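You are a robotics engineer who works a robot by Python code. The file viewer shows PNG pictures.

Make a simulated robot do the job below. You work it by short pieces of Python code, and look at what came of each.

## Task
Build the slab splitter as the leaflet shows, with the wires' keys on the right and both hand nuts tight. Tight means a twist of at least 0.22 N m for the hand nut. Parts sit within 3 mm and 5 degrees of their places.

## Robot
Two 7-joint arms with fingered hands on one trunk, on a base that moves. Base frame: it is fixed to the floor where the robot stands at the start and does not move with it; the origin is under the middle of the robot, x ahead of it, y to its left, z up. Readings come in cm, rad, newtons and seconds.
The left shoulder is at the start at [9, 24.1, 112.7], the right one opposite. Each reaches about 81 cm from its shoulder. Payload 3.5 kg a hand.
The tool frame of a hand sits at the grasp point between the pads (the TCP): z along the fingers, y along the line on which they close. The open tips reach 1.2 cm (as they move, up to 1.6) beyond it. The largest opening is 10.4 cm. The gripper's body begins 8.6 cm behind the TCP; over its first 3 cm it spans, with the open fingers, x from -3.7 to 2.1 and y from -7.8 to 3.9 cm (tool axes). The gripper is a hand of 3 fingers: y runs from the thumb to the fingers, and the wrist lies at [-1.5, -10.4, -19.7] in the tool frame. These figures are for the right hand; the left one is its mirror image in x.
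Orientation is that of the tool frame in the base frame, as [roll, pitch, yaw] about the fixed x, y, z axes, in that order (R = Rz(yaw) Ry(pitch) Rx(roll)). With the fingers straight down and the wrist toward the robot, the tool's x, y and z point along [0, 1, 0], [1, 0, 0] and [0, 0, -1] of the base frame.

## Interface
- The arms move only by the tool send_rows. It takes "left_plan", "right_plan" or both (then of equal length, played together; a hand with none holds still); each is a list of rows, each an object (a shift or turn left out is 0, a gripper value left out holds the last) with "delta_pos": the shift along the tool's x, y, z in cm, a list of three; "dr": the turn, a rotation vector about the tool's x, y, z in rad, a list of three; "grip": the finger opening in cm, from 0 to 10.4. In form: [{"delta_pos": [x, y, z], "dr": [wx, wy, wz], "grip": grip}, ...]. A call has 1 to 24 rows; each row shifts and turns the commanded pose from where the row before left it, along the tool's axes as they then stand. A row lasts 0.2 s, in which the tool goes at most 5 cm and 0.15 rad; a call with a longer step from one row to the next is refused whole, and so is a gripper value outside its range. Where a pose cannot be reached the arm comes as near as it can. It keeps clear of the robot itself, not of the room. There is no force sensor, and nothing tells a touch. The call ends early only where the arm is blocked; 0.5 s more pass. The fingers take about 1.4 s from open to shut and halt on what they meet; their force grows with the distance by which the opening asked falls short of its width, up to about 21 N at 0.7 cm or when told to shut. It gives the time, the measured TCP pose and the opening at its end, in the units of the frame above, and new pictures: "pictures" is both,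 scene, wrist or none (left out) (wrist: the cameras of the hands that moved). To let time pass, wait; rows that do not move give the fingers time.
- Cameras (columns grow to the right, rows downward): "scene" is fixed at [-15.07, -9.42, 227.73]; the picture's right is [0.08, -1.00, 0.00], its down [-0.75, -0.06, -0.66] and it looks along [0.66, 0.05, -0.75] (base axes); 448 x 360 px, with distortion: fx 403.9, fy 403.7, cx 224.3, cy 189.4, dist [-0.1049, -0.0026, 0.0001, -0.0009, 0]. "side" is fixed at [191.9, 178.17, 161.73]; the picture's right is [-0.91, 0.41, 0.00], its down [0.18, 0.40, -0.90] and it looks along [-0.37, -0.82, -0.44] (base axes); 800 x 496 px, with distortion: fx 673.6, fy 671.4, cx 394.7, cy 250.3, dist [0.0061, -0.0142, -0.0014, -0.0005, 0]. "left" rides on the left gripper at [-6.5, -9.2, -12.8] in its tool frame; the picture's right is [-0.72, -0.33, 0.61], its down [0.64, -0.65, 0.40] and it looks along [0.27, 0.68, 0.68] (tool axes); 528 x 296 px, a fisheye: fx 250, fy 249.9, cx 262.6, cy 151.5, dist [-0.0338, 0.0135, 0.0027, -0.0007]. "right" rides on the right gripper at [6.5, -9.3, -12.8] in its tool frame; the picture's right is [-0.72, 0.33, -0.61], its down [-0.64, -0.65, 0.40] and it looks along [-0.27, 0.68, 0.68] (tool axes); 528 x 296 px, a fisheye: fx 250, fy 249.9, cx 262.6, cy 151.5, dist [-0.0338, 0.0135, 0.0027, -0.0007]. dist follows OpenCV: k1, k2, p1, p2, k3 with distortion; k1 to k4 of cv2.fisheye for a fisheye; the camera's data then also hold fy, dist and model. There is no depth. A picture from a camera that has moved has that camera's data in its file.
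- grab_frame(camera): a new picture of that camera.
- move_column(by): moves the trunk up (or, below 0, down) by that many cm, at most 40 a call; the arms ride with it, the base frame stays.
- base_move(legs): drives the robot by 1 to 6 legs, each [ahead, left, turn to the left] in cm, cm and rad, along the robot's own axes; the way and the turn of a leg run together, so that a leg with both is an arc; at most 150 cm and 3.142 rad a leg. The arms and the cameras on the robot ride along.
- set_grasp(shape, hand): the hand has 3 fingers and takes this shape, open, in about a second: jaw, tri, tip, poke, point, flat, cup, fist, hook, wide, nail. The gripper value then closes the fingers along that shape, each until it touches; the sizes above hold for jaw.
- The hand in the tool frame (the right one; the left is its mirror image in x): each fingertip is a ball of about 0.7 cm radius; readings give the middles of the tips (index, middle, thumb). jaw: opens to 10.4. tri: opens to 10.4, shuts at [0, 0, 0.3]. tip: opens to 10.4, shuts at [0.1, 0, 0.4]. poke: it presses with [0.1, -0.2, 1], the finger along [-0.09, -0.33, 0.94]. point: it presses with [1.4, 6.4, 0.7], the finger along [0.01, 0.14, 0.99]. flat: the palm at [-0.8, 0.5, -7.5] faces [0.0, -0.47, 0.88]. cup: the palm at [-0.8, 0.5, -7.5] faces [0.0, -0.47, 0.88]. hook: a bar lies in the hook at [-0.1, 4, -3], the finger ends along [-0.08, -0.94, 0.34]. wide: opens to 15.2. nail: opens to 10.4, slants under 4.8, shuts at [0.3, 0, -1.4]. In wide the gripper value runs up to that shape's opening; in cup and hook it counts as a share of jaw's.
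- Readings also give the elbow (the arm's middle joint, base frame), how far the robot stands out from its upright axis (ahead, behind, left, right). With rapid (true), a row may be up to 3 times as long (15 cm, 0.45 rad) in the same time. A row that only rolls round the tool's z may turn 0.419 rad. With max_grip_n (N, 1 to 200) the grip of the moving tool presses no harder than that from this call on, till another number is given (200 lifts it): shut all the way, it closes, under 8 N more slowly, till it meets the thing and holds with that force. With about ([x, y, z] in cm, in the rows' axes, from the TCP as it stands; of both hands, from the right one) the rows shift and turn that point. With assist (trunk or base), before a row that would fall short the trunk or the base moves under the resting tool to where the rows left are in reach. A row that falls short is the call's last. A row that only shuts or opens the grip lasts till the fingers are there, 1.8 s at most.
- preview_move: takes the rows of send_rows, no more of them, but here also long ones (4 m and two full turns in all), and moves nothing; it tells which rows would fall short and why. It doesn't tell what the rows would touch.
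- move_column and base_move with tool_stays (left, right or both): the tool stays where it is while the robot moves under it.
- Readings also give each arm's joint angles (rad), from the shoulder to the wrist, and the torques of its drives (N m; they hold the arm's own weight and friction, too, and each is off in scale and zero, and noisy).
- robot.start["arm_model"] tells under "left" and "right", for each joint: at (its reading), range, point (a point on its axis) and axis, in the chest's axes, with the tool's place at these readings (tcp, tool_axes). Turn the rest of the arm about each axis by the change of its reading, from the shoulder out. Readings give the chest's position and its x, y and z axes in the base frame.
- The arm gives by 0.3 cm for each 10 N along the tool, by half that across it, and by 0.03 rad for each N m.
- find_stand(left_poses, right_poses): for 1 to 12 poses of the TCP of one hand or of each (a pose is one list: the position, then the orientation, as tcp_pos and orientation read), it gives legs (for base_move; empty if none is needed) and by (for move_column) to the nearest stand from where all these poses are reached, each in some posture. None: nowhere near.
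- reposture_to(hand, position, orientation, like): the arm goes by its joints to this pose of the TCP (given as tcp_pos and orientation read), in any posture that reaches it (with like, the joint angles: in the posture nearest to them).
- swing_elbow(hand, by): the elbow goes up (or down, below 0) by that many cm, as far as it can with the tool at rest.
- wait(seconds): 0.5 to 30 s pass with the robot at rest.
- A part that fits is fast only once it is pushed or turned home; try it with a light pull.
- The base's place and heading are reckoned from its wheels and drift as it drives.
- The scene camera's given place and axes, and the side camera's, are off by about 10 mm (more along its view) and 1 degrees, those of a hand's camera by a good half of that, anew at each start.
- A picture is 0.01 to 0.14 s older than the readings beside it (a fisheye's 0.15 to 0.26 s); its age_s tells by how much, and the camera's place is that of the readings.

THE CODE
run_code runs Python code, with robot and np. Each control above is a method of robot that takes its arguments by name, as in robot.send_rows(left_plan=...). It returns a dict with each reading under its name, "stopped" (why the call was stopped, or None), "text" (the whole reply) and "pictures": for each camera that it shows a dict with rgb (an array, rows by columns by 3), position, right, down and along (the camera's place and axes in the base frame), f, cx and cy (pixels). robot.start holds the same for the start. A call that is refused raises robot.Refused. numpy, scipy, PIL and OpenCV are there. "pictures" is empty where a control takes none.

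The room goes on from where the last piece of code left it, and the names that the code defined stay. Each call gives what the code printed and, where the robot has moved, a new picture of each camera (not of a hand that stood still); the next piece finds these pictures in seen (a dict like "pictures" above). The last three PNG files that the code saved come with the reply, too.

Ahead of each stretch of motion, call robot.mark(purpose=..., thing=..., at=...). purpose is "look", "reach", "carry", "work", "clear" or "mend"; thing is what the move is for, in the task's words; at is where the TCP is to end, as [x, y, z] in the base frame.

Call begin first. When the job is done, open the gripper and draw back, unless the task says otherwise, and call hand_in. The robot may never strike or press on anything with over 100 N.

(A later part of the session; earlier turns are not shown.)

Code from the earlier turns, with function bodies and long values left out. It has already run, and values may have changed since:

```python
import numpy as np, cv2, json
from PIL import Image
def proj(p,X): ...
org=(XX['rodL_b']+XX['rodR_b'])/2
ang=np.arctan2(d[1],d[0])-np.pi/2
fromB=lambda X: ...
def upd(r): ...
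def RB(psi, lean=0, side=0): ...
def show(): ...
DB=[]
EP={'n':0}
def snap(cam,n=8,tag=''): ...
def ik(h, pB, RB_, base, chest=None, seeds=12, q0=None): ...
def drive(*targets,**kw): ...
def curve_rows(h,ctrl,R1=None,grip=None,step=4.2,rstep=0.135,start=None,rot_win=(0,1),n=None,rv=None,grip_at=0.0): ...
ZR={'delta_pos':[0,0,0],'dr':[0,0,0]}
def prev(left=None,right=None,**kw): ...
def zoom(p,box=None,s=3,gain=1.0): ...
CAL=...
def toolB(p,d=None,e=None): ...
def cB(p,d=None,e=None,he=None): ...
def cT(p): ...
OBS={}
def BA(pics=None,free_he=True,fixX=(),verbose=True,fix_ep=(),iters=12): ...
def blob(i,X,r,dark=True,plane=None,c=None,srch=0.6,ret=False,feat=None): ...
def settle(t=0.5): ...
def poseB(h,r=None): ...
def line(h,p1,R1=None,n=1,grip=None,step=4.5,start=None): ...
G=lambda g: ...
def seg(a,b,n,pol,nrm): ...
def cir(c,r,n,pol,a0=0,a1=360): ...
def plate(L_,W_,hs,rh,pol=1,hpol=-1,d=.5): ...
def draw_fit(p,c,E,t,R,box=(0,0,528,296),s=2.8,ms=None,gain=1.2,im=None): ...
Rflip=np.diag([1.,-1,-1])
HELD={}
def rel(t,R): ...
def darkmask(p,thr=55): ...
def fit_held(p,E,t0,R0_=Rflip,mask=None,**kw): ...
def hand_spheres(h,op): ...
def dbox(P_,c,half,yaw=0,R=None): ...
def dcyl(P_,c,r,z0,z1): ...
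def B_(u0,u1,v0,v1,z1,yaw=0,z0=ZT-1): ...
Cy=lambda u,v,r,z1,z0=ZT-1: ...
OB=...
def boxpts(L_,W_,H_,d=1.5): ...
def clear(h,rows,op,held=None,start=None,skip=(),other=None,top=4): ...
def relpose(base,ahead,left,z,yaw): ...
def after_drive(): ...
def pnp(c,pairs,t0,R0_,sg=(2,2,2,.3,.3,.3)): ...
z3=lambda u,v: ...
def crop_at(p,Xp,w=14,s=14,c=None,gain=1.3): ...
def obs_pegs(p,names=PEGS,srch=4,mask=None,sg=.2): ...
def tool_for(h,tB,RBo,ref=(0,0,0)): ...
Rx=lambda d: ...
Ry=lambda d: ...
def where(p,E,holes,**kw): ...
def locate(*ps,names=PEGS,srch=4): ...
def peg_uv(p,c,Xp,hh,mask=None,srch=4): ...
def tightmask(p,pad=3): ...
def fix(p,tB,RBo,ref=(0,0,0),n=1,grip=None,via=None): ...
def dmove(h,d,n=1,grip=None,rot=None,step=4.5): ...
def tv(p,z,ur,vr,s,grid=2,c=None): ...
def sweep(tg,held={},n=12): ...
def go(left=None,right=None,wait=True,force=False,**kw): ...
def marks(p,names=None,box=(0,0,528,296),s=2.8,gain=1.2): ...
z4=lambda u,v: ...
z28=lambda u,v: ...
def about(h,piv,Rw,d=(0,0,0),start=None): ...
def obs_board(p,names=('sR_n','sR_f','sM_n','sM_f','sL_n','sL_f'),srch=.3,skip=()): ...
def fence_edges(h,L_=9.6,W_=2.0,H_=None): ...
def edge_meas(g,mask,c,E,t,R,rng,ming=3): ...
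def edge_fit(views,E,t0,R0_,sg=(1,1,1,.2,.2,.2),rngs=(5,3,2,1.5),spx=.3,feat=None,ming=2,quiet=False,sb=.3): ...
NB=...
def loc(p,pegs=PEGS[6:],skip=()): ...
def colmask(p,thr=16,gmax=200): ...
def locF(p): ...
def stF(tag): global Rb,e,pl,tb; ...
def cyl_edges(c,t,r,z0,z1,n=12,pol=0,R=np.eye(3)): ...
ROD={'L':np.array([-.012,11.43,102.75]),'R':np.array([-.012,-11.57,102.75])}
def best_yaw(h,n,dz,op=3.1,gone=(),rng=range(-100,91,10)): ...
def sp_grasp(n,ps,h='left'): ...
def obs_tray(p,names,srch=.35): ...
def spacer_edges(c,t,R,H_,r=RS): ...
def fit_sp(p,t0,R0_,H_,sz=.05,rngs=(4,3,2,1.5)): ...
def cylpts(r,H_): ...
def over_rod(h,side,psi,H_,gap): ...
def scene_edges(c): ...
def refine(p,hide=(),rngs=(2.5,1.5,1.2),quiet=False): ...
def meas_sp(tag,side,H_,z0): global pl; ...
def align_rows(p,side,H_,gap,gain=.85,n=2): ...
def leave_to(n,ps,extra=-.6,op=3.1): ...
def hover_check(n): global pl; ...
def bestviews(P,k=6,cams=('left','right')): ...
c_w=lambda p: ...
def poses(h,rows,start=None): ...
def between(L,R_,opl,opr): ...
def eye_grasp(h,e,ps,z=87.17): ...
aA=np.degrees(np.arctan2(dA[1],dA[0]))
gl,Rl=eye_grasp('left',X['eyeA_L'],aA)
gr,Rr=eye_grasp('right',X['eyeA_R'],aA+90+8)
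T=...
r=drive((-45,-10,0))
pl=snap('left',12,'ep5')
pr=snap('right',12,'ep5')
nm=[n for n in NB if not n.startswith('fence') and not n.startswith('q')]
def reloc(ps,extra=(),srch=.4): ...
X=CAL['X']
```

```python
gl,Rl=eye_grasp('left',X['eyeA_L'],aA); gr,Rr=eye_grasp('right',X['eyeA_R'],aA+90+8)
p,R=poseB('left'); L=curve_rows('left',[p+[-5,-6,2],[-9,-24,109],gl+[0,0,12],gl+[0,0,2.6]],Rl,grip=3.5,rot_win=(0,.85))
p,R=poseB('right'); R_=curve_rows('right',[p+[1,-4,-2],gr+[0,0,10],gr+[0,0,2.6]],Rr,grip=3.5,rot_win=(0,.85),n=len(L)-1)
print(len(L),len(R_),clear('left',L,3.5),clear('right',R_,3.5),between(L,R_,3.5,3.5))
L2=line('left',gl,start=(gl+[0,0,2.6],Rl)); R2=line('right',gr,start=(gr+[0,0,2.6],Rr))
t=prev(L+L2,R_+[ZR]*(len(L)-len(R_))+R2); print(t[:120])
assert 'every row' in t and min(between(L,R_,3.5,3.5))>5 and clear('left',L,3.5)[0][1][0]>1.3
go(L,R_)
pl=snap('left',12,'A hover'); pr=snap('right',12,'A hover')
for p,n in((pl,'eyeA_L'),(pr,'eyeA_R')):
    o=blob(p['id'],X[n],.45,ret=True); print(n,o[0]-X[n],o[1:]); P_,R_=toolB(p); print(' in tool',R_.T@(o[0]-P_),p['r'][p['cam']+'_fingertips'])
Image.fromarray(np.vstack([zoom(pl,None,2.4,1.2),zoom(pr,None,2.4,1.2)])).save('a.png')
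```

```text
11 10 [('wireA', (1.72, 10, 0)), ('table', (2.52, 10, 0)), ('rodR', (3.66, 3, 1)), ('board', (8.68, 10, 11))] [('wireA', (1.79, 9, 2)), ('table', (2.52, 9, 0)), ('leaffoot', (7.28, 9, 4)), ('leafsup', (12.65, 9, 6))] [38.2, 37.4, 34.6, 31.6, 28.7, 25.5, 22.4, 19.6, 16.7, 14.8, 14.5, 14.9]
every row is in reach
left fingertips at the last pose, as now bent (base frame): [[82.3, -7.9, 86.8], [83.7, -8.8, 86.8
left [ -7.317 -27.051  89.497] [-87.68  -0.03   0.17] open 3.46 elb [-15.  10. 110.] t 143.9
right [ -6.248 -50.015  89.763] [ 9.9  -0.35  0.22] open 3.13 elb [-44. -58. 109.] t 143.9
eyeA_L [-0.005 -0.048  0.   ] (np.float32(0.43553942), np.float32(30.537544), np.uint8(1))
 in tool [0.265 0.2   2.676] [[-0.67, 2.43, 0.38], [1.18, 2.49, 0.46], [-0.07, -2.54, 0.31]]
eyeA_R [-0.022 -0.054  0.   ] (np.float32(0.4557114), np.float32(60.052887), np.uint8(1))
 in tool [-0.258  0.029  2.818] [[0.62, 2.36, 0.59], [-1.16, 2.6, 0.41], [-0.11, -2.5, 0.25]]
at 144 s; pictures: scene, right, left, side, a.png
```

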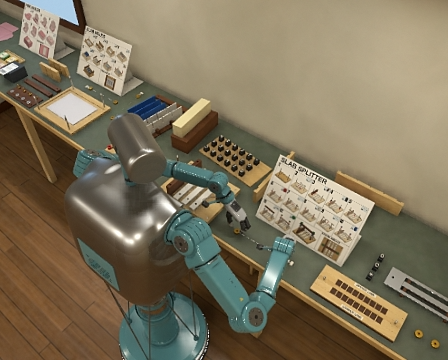

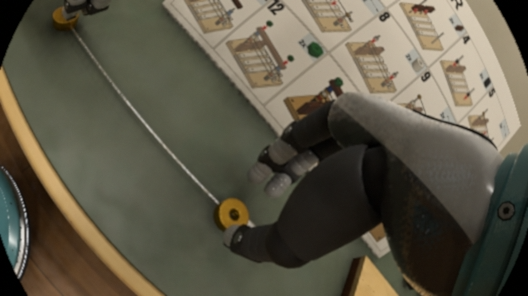

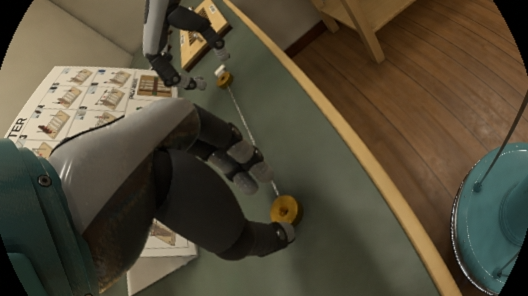

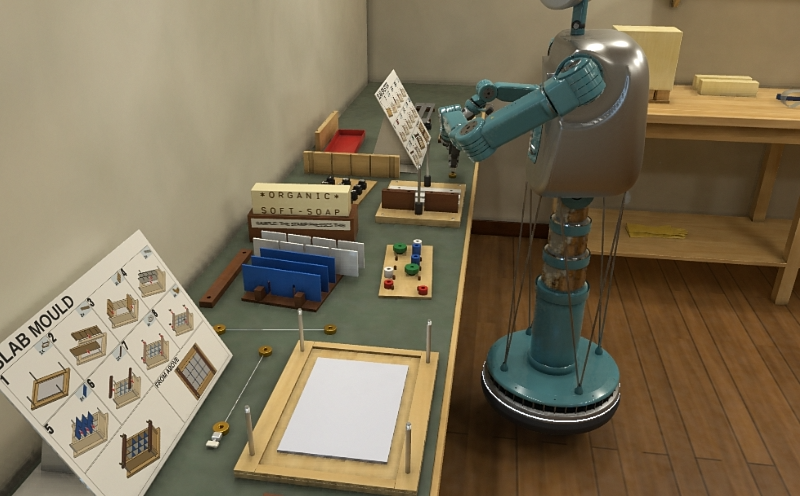

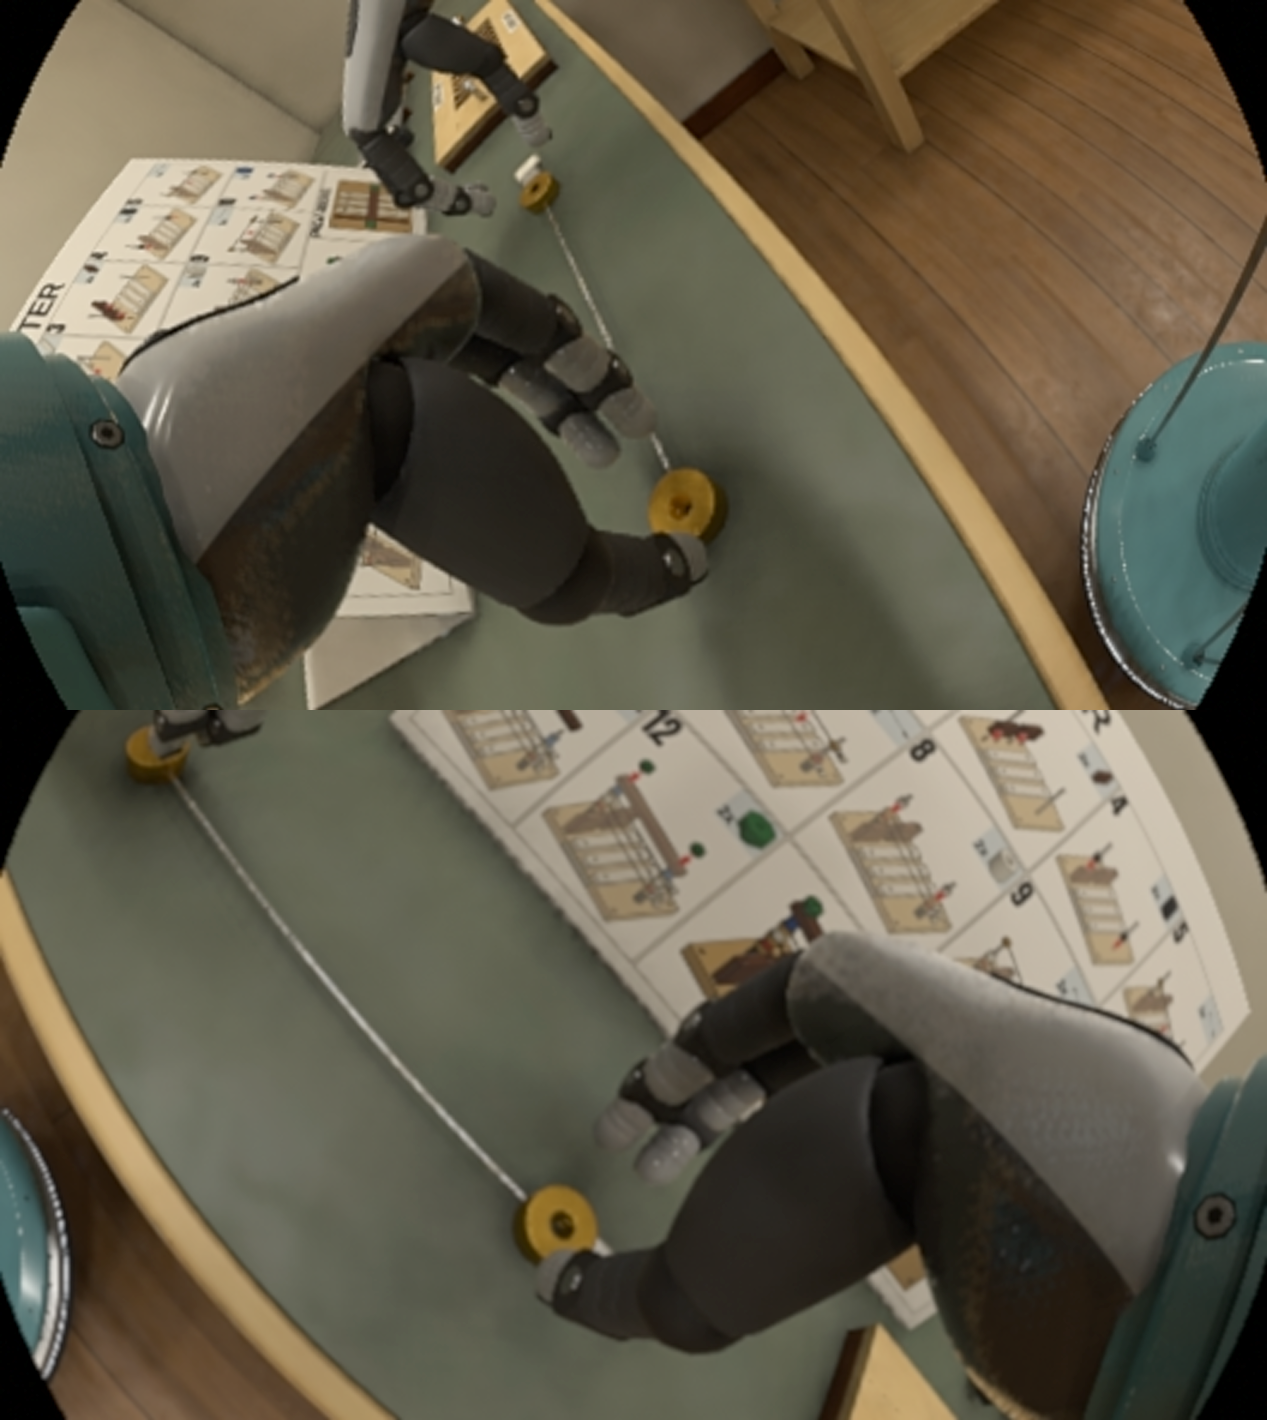

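```python
def eye_edges(c,t,R,H_=.8,r=1.3):
    d=R.T@(c['position']-t); a0=np.degrees(np.arctan2(d[1],d[0]))
    return cir([0,0,0],r,40,0)+cir([0,0,0],.45,16,0)+cyl_edges(c,t,r,-.15,-H_+.1,3,R=R)+cir([0,0,-H_],r,16,0,a0-70,a0+80)
yel=lambda a:[(a[...,0]+a[...,1]*.3-1.3*a[...,2]),a.mean(2)*.5]
for p,n in((pl,'eyeA_L'),(pr,'eyeA_R')):
    for r_ in(1.25,1.3,1.35):
        c=cB(p); t,R=edge_fit([(p,c,tightmask(p,1))],eye_edges(c,X[n],np.eye(3),.8,r_),X[n],np.eye(3),sg=(.3,.3,.05,.002,.002,.001),rngs=(2.5,1.5),feat=yel); print(r_,t-X[n],np.abs(edge_fit.r).mean())
def down_to(p,Pt,tz=.2):
    h=p['cam']; s=-1 if h=='right' else 1; P_,R_=toolB(p); g=Pt-R_@[.28*s,0,tz]; return line(h,g,start=(P_,R_),n=3)
L=down_to(pl,blob(pl['id'],X['eyeA_L'],.45,ret=True)[0]); R_=down_to(pr,blob(pr['id'],X['eyeA_R'],.45,ret=True)[0])
go(L,R_)
pl=snap('left',12,'A low'); pr=snap('right',12,'A low')
for p,n in((pl,'eyeA_L'),(pr,'eyeA_R')):
    c=cB(p); t,R=edge_fit([(p,c,tightmask(p,1))],eye_edges(c,X[n],np.eye(3)),X[n],np.eye(3),sg=(.3,.3,.02,.002,.002,.001),rngs=(3,2,1.5),feat=yel); P_,R_=toolB(p); print(n,t-X[n],' in tool',R_.T@(t-P_),p['r'][p['cam']+'_fingertips'])
Image.fromarray(np.vstack([zoom(pl,None,2.4,1.2),zoom(pr,None,2.4,1.2)])).save('a.png')
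```

```text
fit n [47] med px 0.42 bias 0.00 sd [0.019 0.028 0.045] [0.11 0.11 0.06]
1.25 [-0.069  0.042  0.116] 0.39477765471635456
fit n [48] med px 0.15 bias 0.00 sd [0.017 0.026 0.041] [0.11 0.11 0.06]
1.3 [0.014 0.    0.008] 0.24519897443408592
fit n [48] med px 0.26 bias 0.00 sd [0.018 0.027 0.044] [0.11 0.11 0.06]
1.35 [ 0.095 -0.029 -0.085] 0.3527254340558114
fit n [52] med px 0.35 bias 0.00 sd [0.027 0.012 0.043] [0.11 0.11 0.06]
1.25 [-0.111  0.01   0.117] 0.37789972000226657
fit n [54] med px 0.13 bias 0.00 sd [0.024 0.01  0.038] [0.11 0.11 0.06]
1.3 [-0.04  -0.057  0.012] 0.1881343745210682
fit n [54] med px 0.19 bias 0.00 sd [0.026 0.011 0.042] [0.11 0.11 0.06]
1.35 [ 0.058 -0.137 -0.148] 0.30471952414875814
left [ -7.205 -27.449  87.154] [-87.63   0.06   0.21] open 3.46 elb [-15.  10. 111.] t 145.9
right [ -6.126 -49.821  87.21 ] [ 9.93 -0.29  0.19] open 3.63 elb [-44. -57. 108.] t 145.9
fit n [44] med px 0.19 bias 0.00 sd [0.011 0.015 0.019] [0.11 0.11 0.06]
eyeA_L [ 0.022 -0.011 -0.001]  in tool [ 0.294 -0.217  0.277] [[-0.67, 2.43, 0.38], [1.18, 2.49, 0.46], [-0.07, -2.54, 0.31]]
fit n [52] med px 0.30 bias 0.00 sd [0.016 0.008 0.019] [0.11 0.11 0.06]
eyeA_R [ 0.022 -0.059  0.012]  in tool [-0.422 -0.035  0.277] [[0.59, 2.55, 0.27], [-1.16, 2.6, 0.41], [-0.11, -2.5, 0.25]]
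at 146 s; pictures: scene, right, left, side, a.png
```

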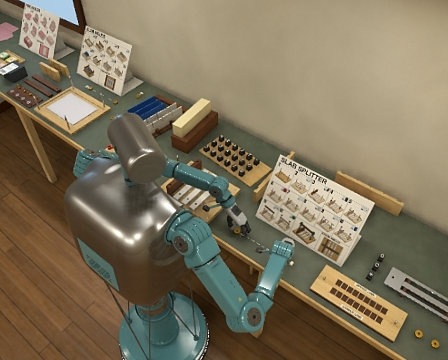

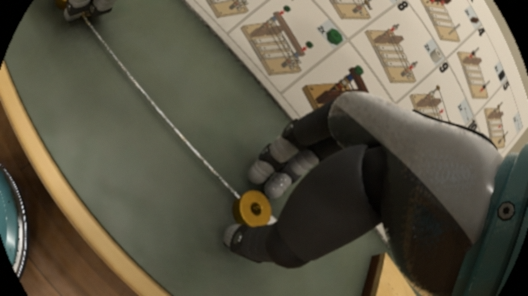

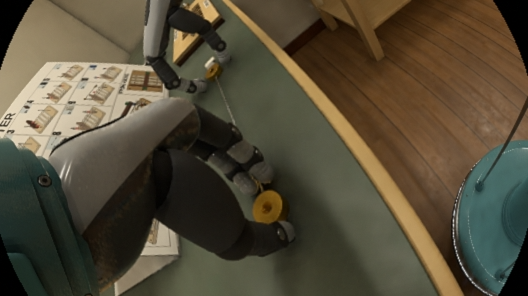

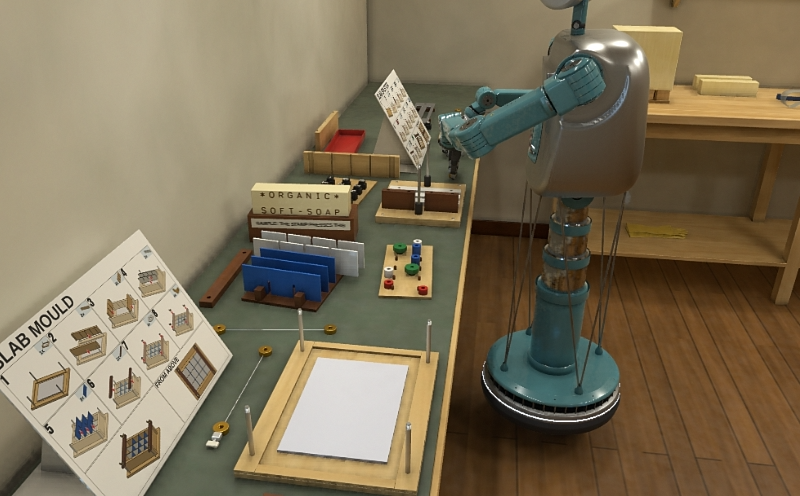

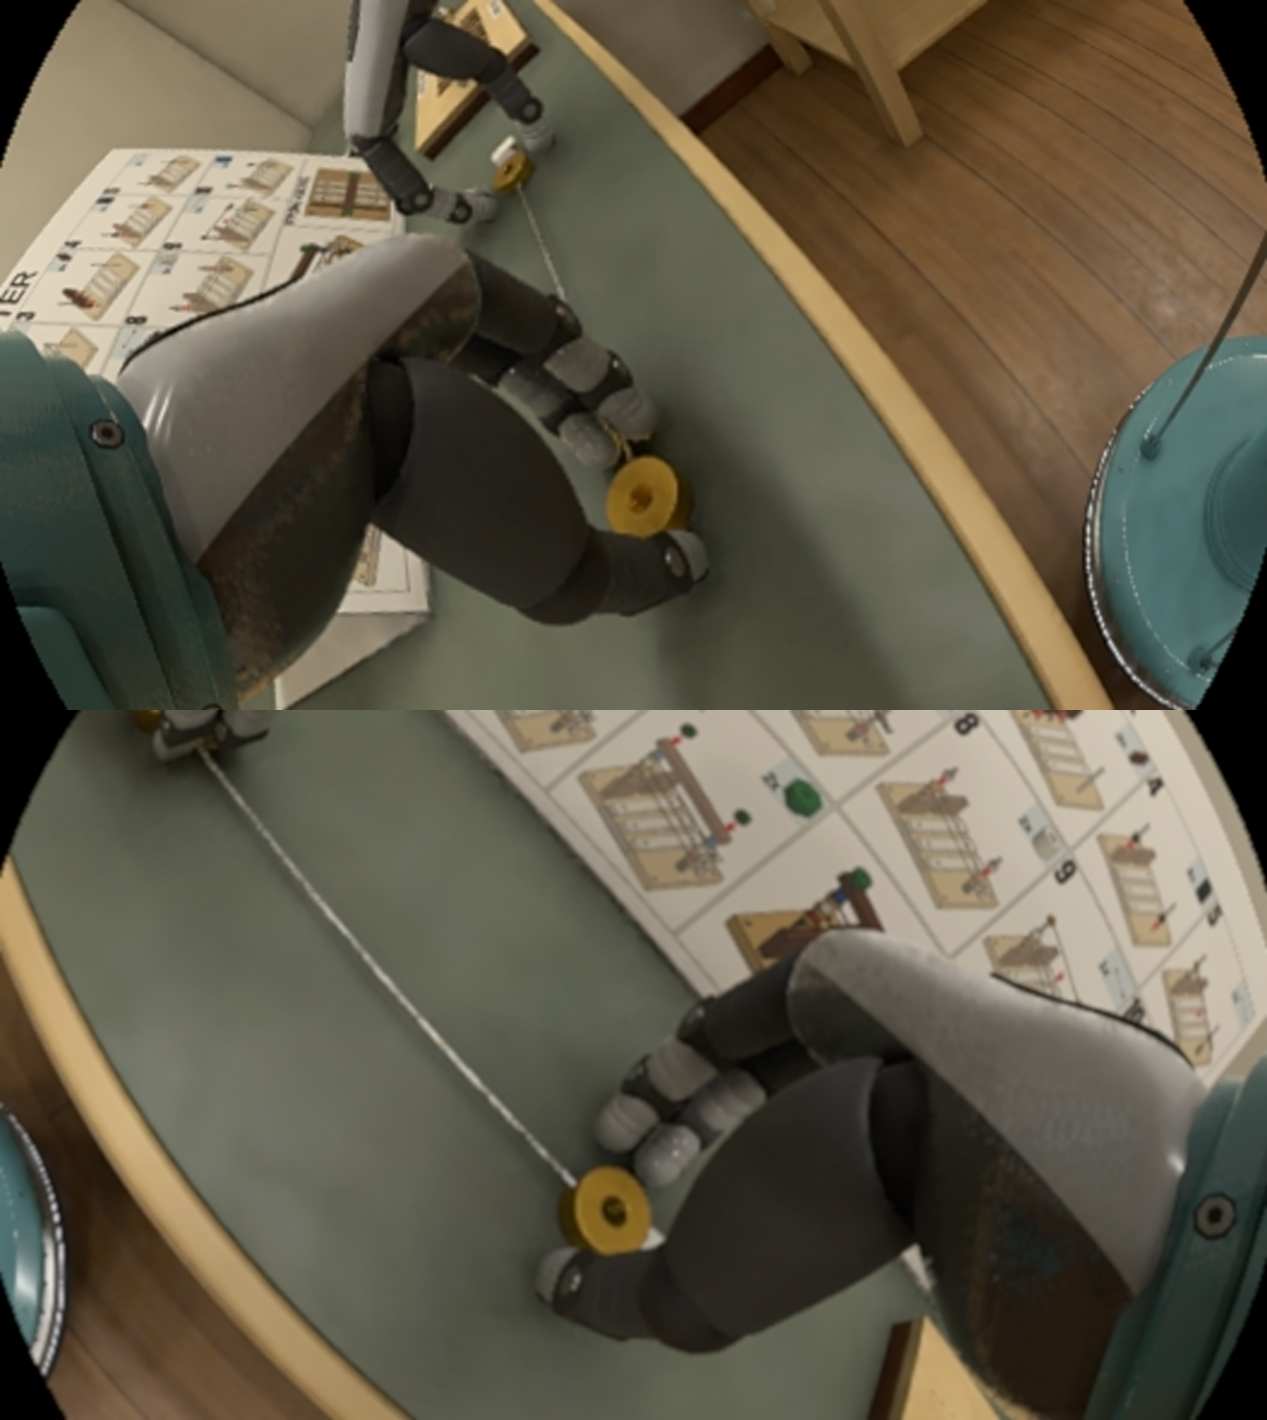

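```python
go(dmove('left',[0,0.05,-.14])+G(0),dmove('right',[0,-.08,-.14])+G(0),max_grip_n=15)
def fit_eye(p,t0,R0_=Rflip,sz=.08,sa=.12,rngs=(4,3,2,1.5),quiet=False):
    t,R=np.array(t0,float),R0_; c=cT(p)
    for k in range(2):
        t,R=edge_fit([(p,c,tightmask(p,1))],eye_edges(c,t,R),np.array([t[0],t[1],t0[2]]),R,sg=(.5,.5,sz,sa,sa,.001),rngs=rngs if k==0 else (1.5,),spx=.4,feat=yel,quiet=k==0 or quiet)
    if not quiet: print(p['cam'],'eyelet in hand',*rel(t,R),'open',p['r'][p['cam']+'_opening'],p['r'][p['cam']+'_fingertips'])
    return t,R
def two_pics(name='a.png',s=5):
    ims=[]
    for p in(pl,pr):
        h=p['cam']; t,R=HELD[h]; c=cT(p); box=(190,130,340,280); im=draw_fit(p,c,eye_edges(c,t,R),t,R,box=box,s=s); ims.append(im)
    Image.fromarray(np.hstack(ims)).save(name)
pl=snap('left',12,'A grip'); pr=snap('right',12,'A grip')
for p,n in((pl,'eyeA_L'),(pr,'eyeA_R')):
    P_,R_=toolB(p); t0=R_.T@(X[n]-P_); print(t0); HELD[p['cam']]=fit_eye(p,t0)
two_pics()
```

```text
left [ -7.192 -27.204  87.208] [-87.62  -0.19   0.12] open 1.46 elb [-15.   9. 111.] t 147.4
right [ -6.252 -49.839  87.16 ] [ 9.94 -0.21  0.18] open 1.61 elb [-44. -57. 108.] t 147.4
[ 0.273 -0.026  0.329]
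fit n [35] med px 0.24 bias 0.00 sd [0.032 0.054 0.073] [1.56 1.02 0.06]
left eyelet in hand [ 0.346 -0.283  0.292] [ 1.68  0.37 -0.  ] open 1.46 [[-0.69, 1.27, 0.45], [1.09, 1.39, 0.35], [0.03, -1.9, 0.27]]
[-0.357  0.039  0.257]
fit n [37] med px 0.24 bias 0.00 sd [0.029 0.049 0.071] [1.52 1.07 0.06]
right eyelet in hand [-0.225 -0.305  0.224] [ 2.07 -0.23  0.  ] open 1.61 [[0.6, 1.55, 0.44], [-1.08, 1.34, 0.4], [0.01, -1.77, 0.35]]
at 147 s; pictures: scene, right, left, side, a.png
```

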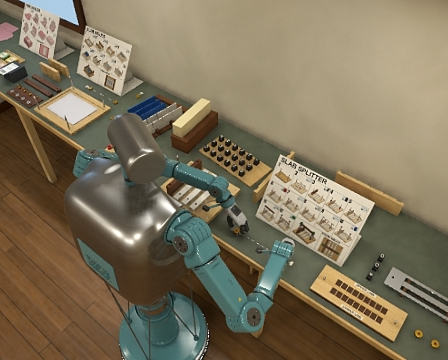

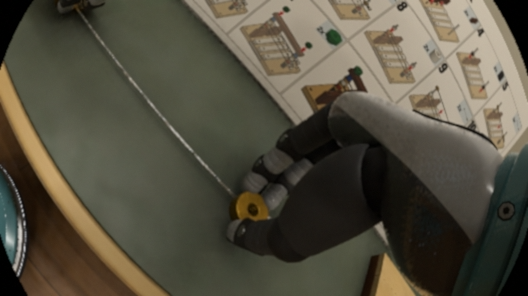

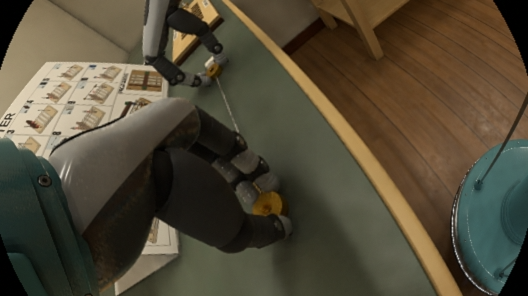

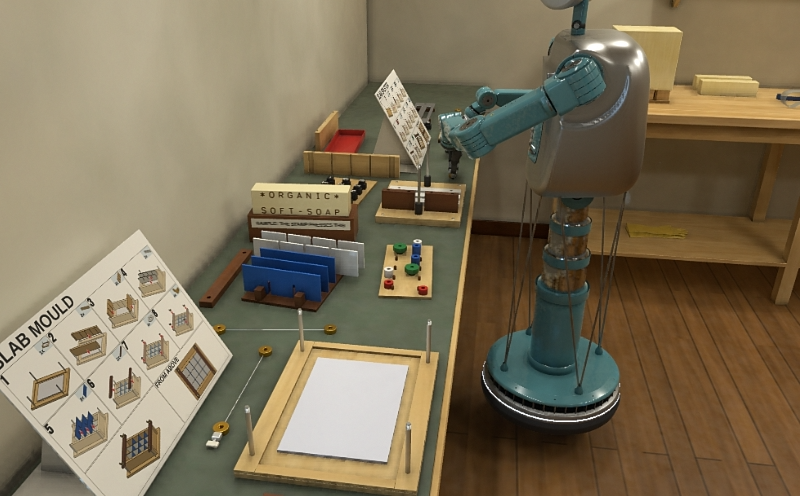

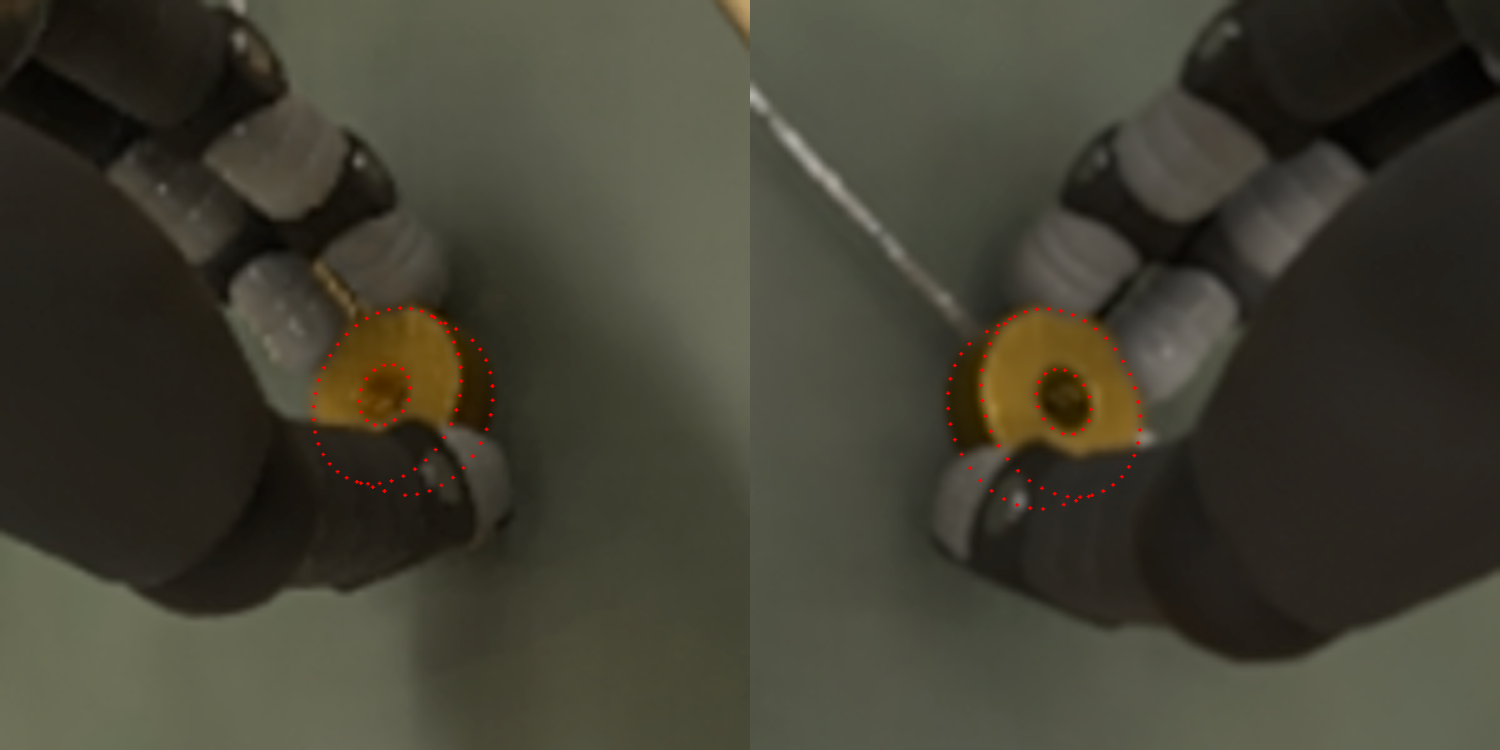

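```python
OB.pop('wireA',None)
robot.mark(purpose='carry',thing='wire',at=list(fromB(np.array([0,0,96.6]))))
go(dmove('left',[0,0,3],n=4),dmove('right',[0,0,3],n=4))
pl=snap('left',12,'A lift'); pr=snap('right',12,'A lift')
for p in(pl,pr): HELD[p['cam']]=fit_eye(p,HELD[p['cam']][0],sz=.15)
two_pics()
eB=lambda p:toolB(p)[0]+toolB(p)[1]@HELD[p['cam']][0]
print(eB(pl),eB(pr),np.linalg.norm(eB(pl)-eB(pr)))
```

```text
left [ -7.305 -27.277  90.033] [-87.99   0.21  -0.25] open 1.38 elb [-14.  10. 112.] t 149.3
right [ -6.112 -49.869  90.096] [ 9.93 -0.19  0.05] open 1.61 elb [-43. -58. 109.] t 149.3
fit n [26] med px 0.10 bias 0.00 sd [0.055 0.086 0.129] [1.86 1.11 0.06]
left eyelet in hand [ 0.359 -0.317  0.167] [10.    1.21 -0.04] open 1.38 [[-0.69, 1.27, 0.45], [1.09, 1.39, 0.35], [-0.02, -1.77, 0.23]]
fit n [46] med px 0.35 bias 0.00 sd [0.04  0.063 0.093] [1.14 0.88 0.06]
right eyelet in hand [-0.292 -0.046  0.293] [ 9.75 -2.63 -0.02] open 1.61 [[0.6, 1.55, 0.44], [-1.08, 1.34, 0.4], [-0.12, -1.86, 0.29]]
[ -6.934 -26.943  89.915] [ -6.049 -50.157  89.771] 23.23214100326366
at 149 s; pictures: scene, right, left, side, a.png
```

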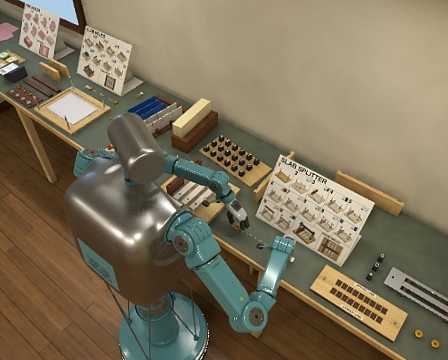

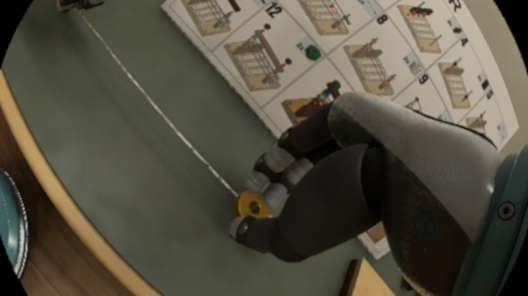

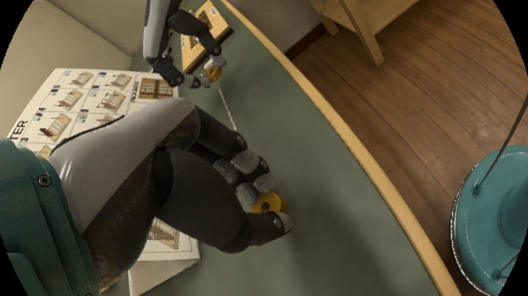

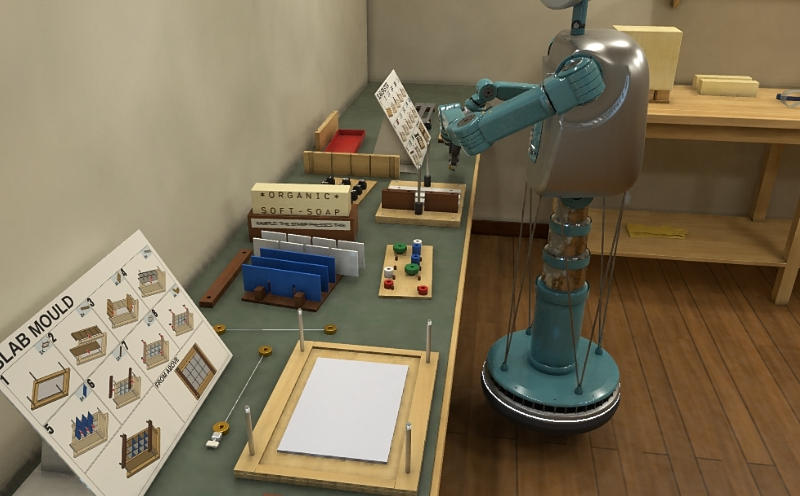

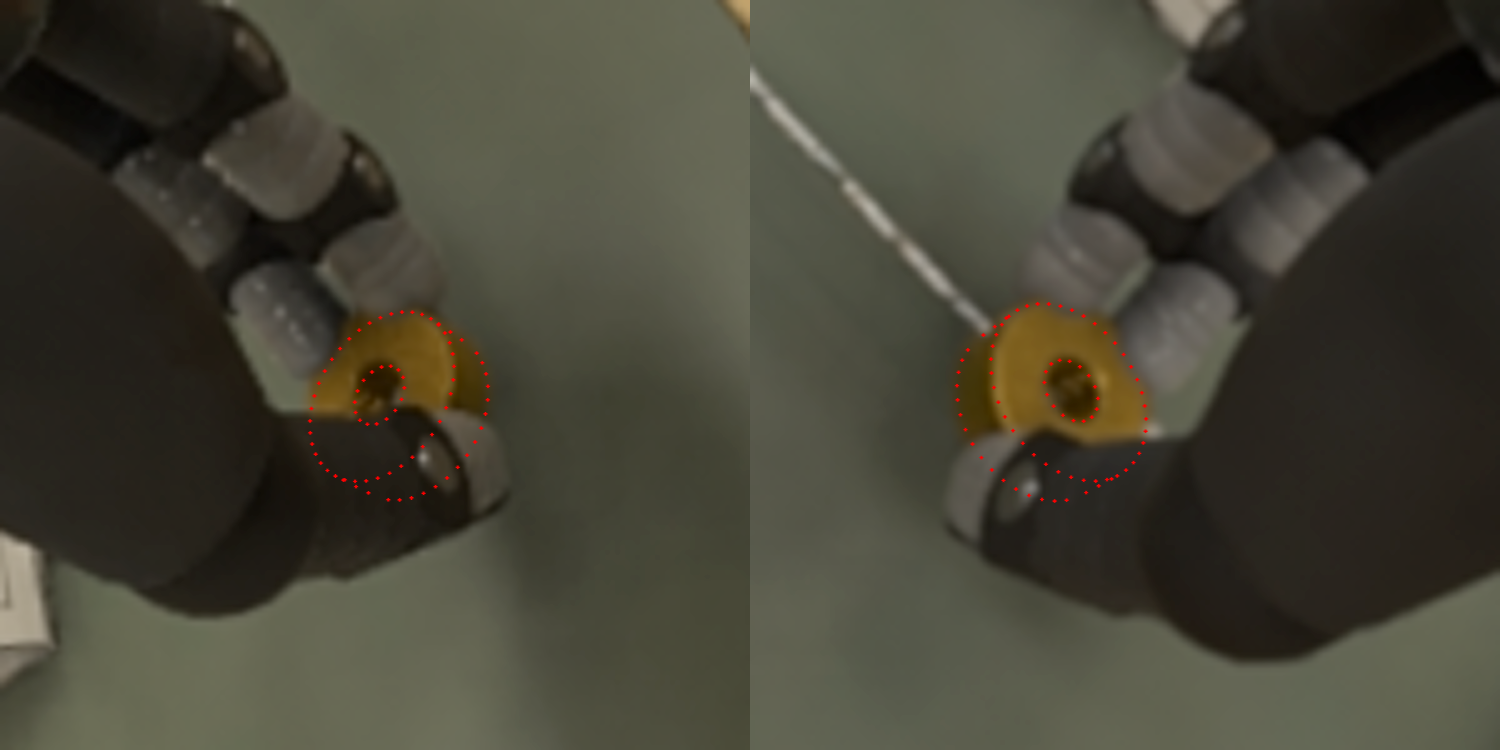

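```python
a,b=eB(pl)-[0,0,.4],eB(pr)-[0,0,.4]; ims=[]
for p,box in((pl,(170,30,340,250)),(pr,(50,0,280,240))):
    im=zoom(p,box,4,1.3); c=cB(p)
    for u in proj(c,np.linspace(a,b,24)): cv2.circle(im,tuple((((u-box[:2]+.5)*4-.5)*16).astype(int).tolist()),20,(255,0,0),-1,cv2.LINE_AA,4)
    ims.append(cv2.copyMakeBorder(im,0,960-im.shape[0],0,0,cv2.BORDER_CONSTANT))
Image.fromarray(np.hstack(ims)).save('a.png')
Image.fromarray(np.hstack([zoom(DB[pl['id']-2],(185,45,245,105),12,1.3),zoom(pl,(185,45,245,105),12,1.3)])).save('b.png')
Image.fromarray(np.hstack([zoom(DB[pr['id']-2],(45,0,125,50),10,1.4),zoom(pr,(45,0,125,50),10,1.4)])).save('c.png')
```

```text
at 149 s; pictures: a.png, b.png, c.png
```

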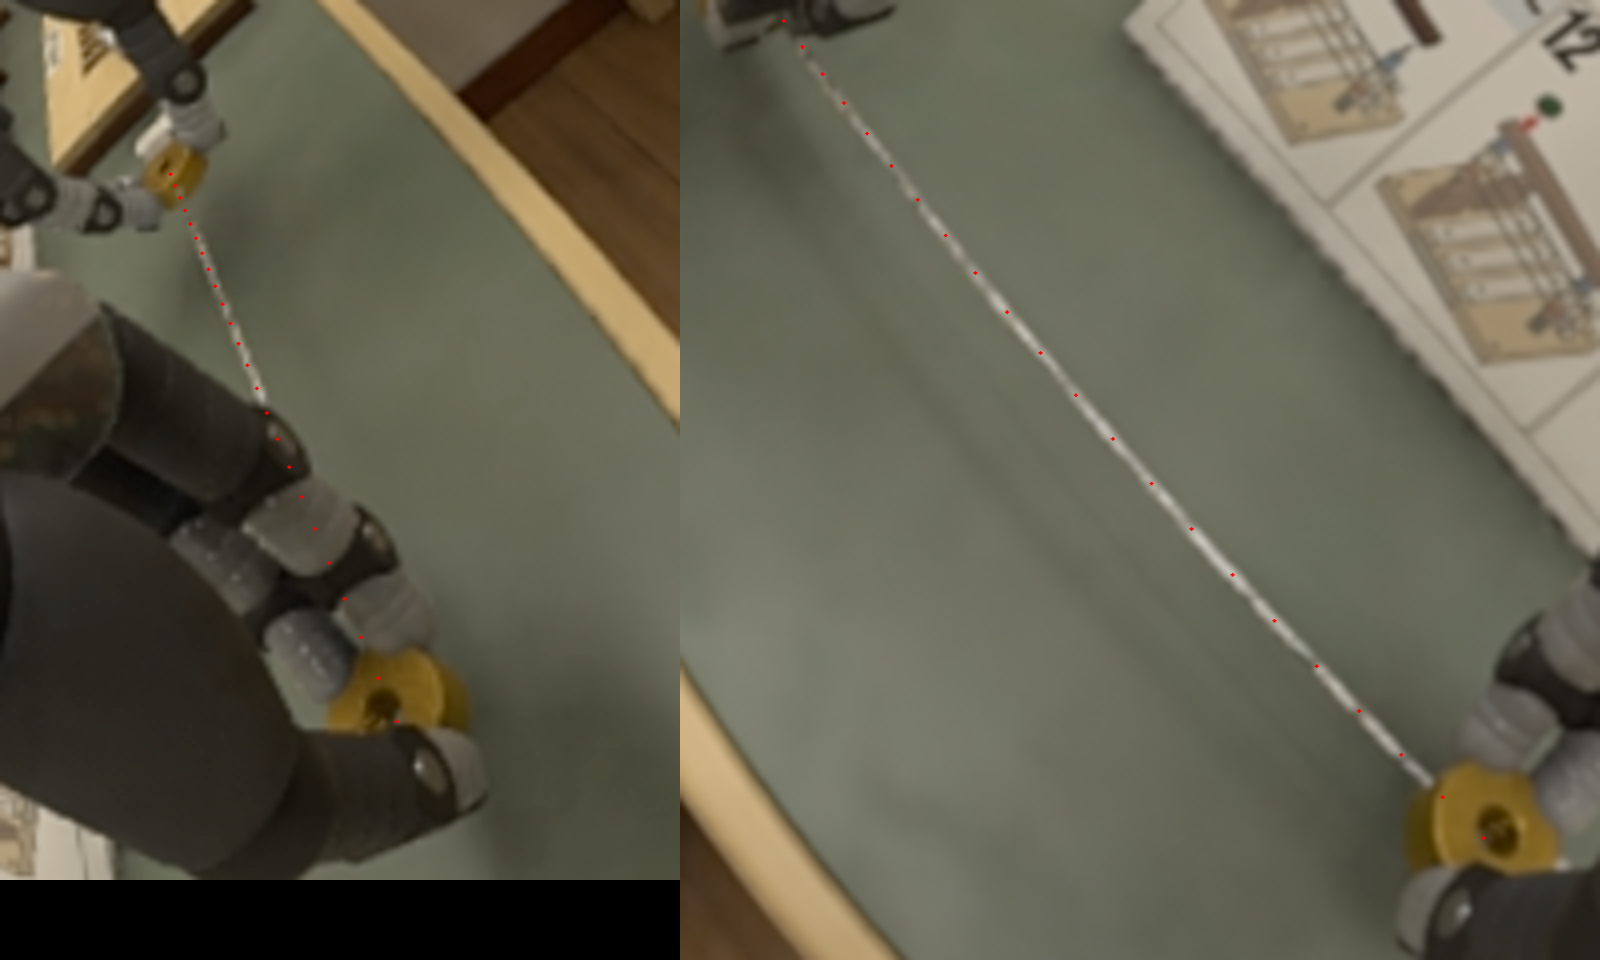

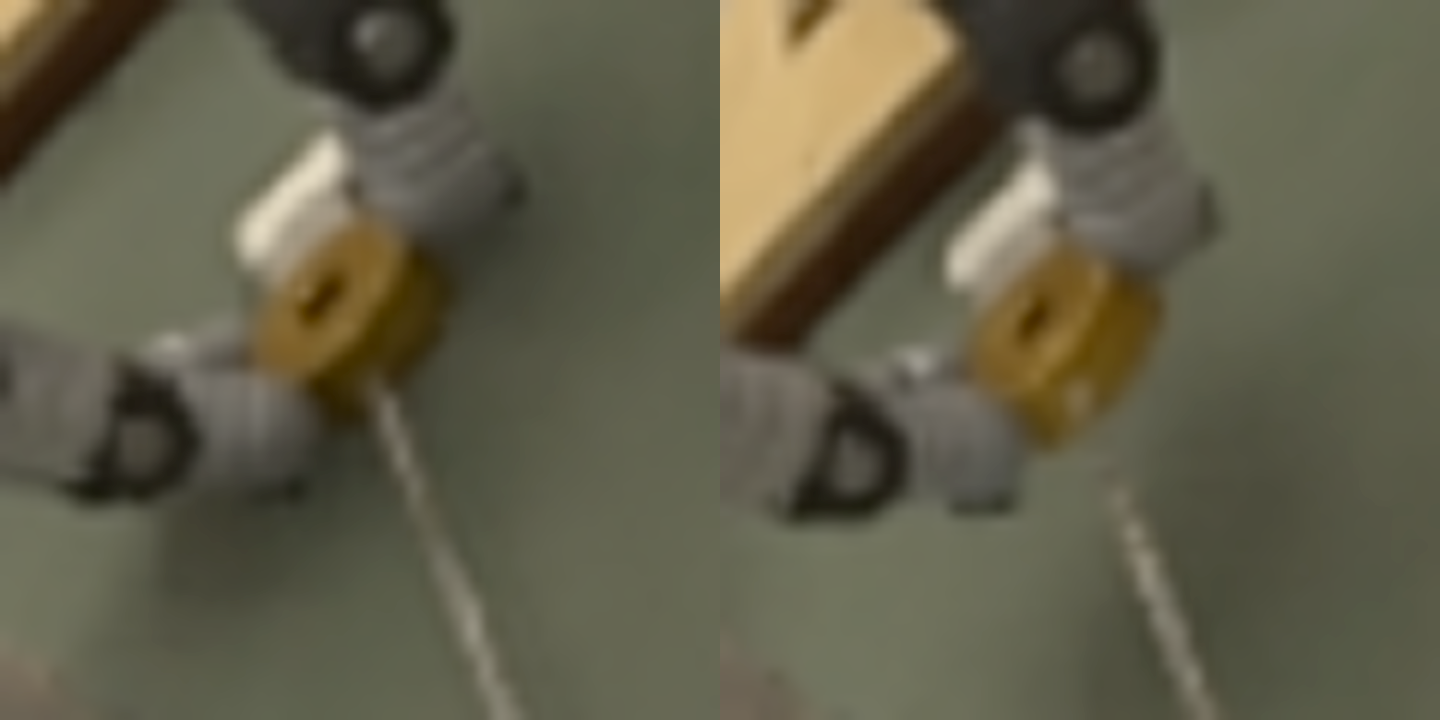

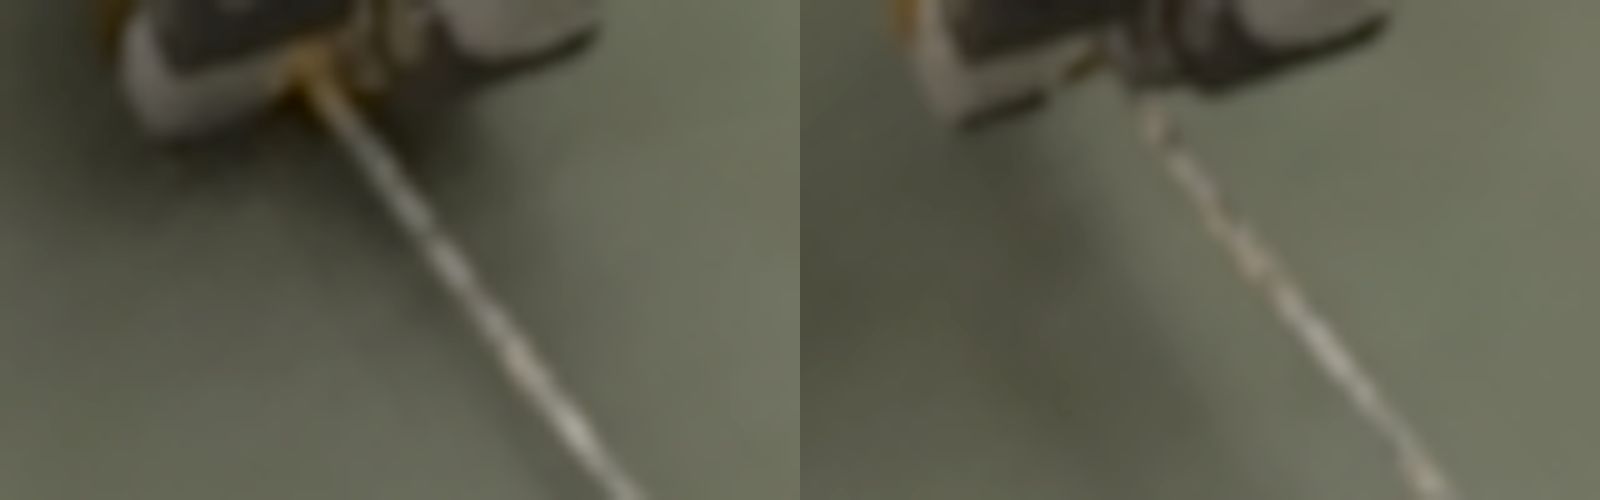

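```python
pl0,pr0=pl,pr
upd(robot.wait(seconds=1.5))
pl=snap('left',16,'A lift2'); pr=snap('right',16,'A lift2')
Image.fromarray(np.vstack([np.hstack([zoom(p,(235,165,305,245),7,1.4) for p in(pl0,pl)]+[zoom(p,(185,45,245,114),8.1,1.4)[:558] if False else cv2.resize(zoom(p,(185,42,245,111),8,1.4),(490,560)) for p in(pl0,pl)]),np.hstack([zoom(p,(215,165,285,245),7,1.4) for p in(DB[pr0['id']-2],pr0,pr)]+[np.zeros((560,490,3),np.uint8)])])).save('a.png')
for p in(pl,pr): fit_eye(p,HELD[p['cam']][0],sz=.15)
```

```text
fit n [34] med px 0.30 bias 0.00 sd [0.051 0.079 0.116] [1.83 1.   0.06]
left eyelet in hand [ 0.334 -0.369  0.071] [7.74 1.47 0.  ] open 1.36 [[-0.69, 1.27, 0.45], [1.09, 1.39, 0.35], [-0.02, -1.77, 0.23]]
fit n [35] med px 0.23 bias 0.00 sd [0.042 0.072 0.104] [1.29 0.99 0.06]
right eyelet in hand [-0.246 -0.168  0.203] [10.32 -1.24  0.04] open 1.49 [[0.6, 1.55, 0.44], [-1.08, 1.34, 0.4], [-0.02, -1.77, 0.32]]
at 151 s; pictures: scene, side, a.png
```

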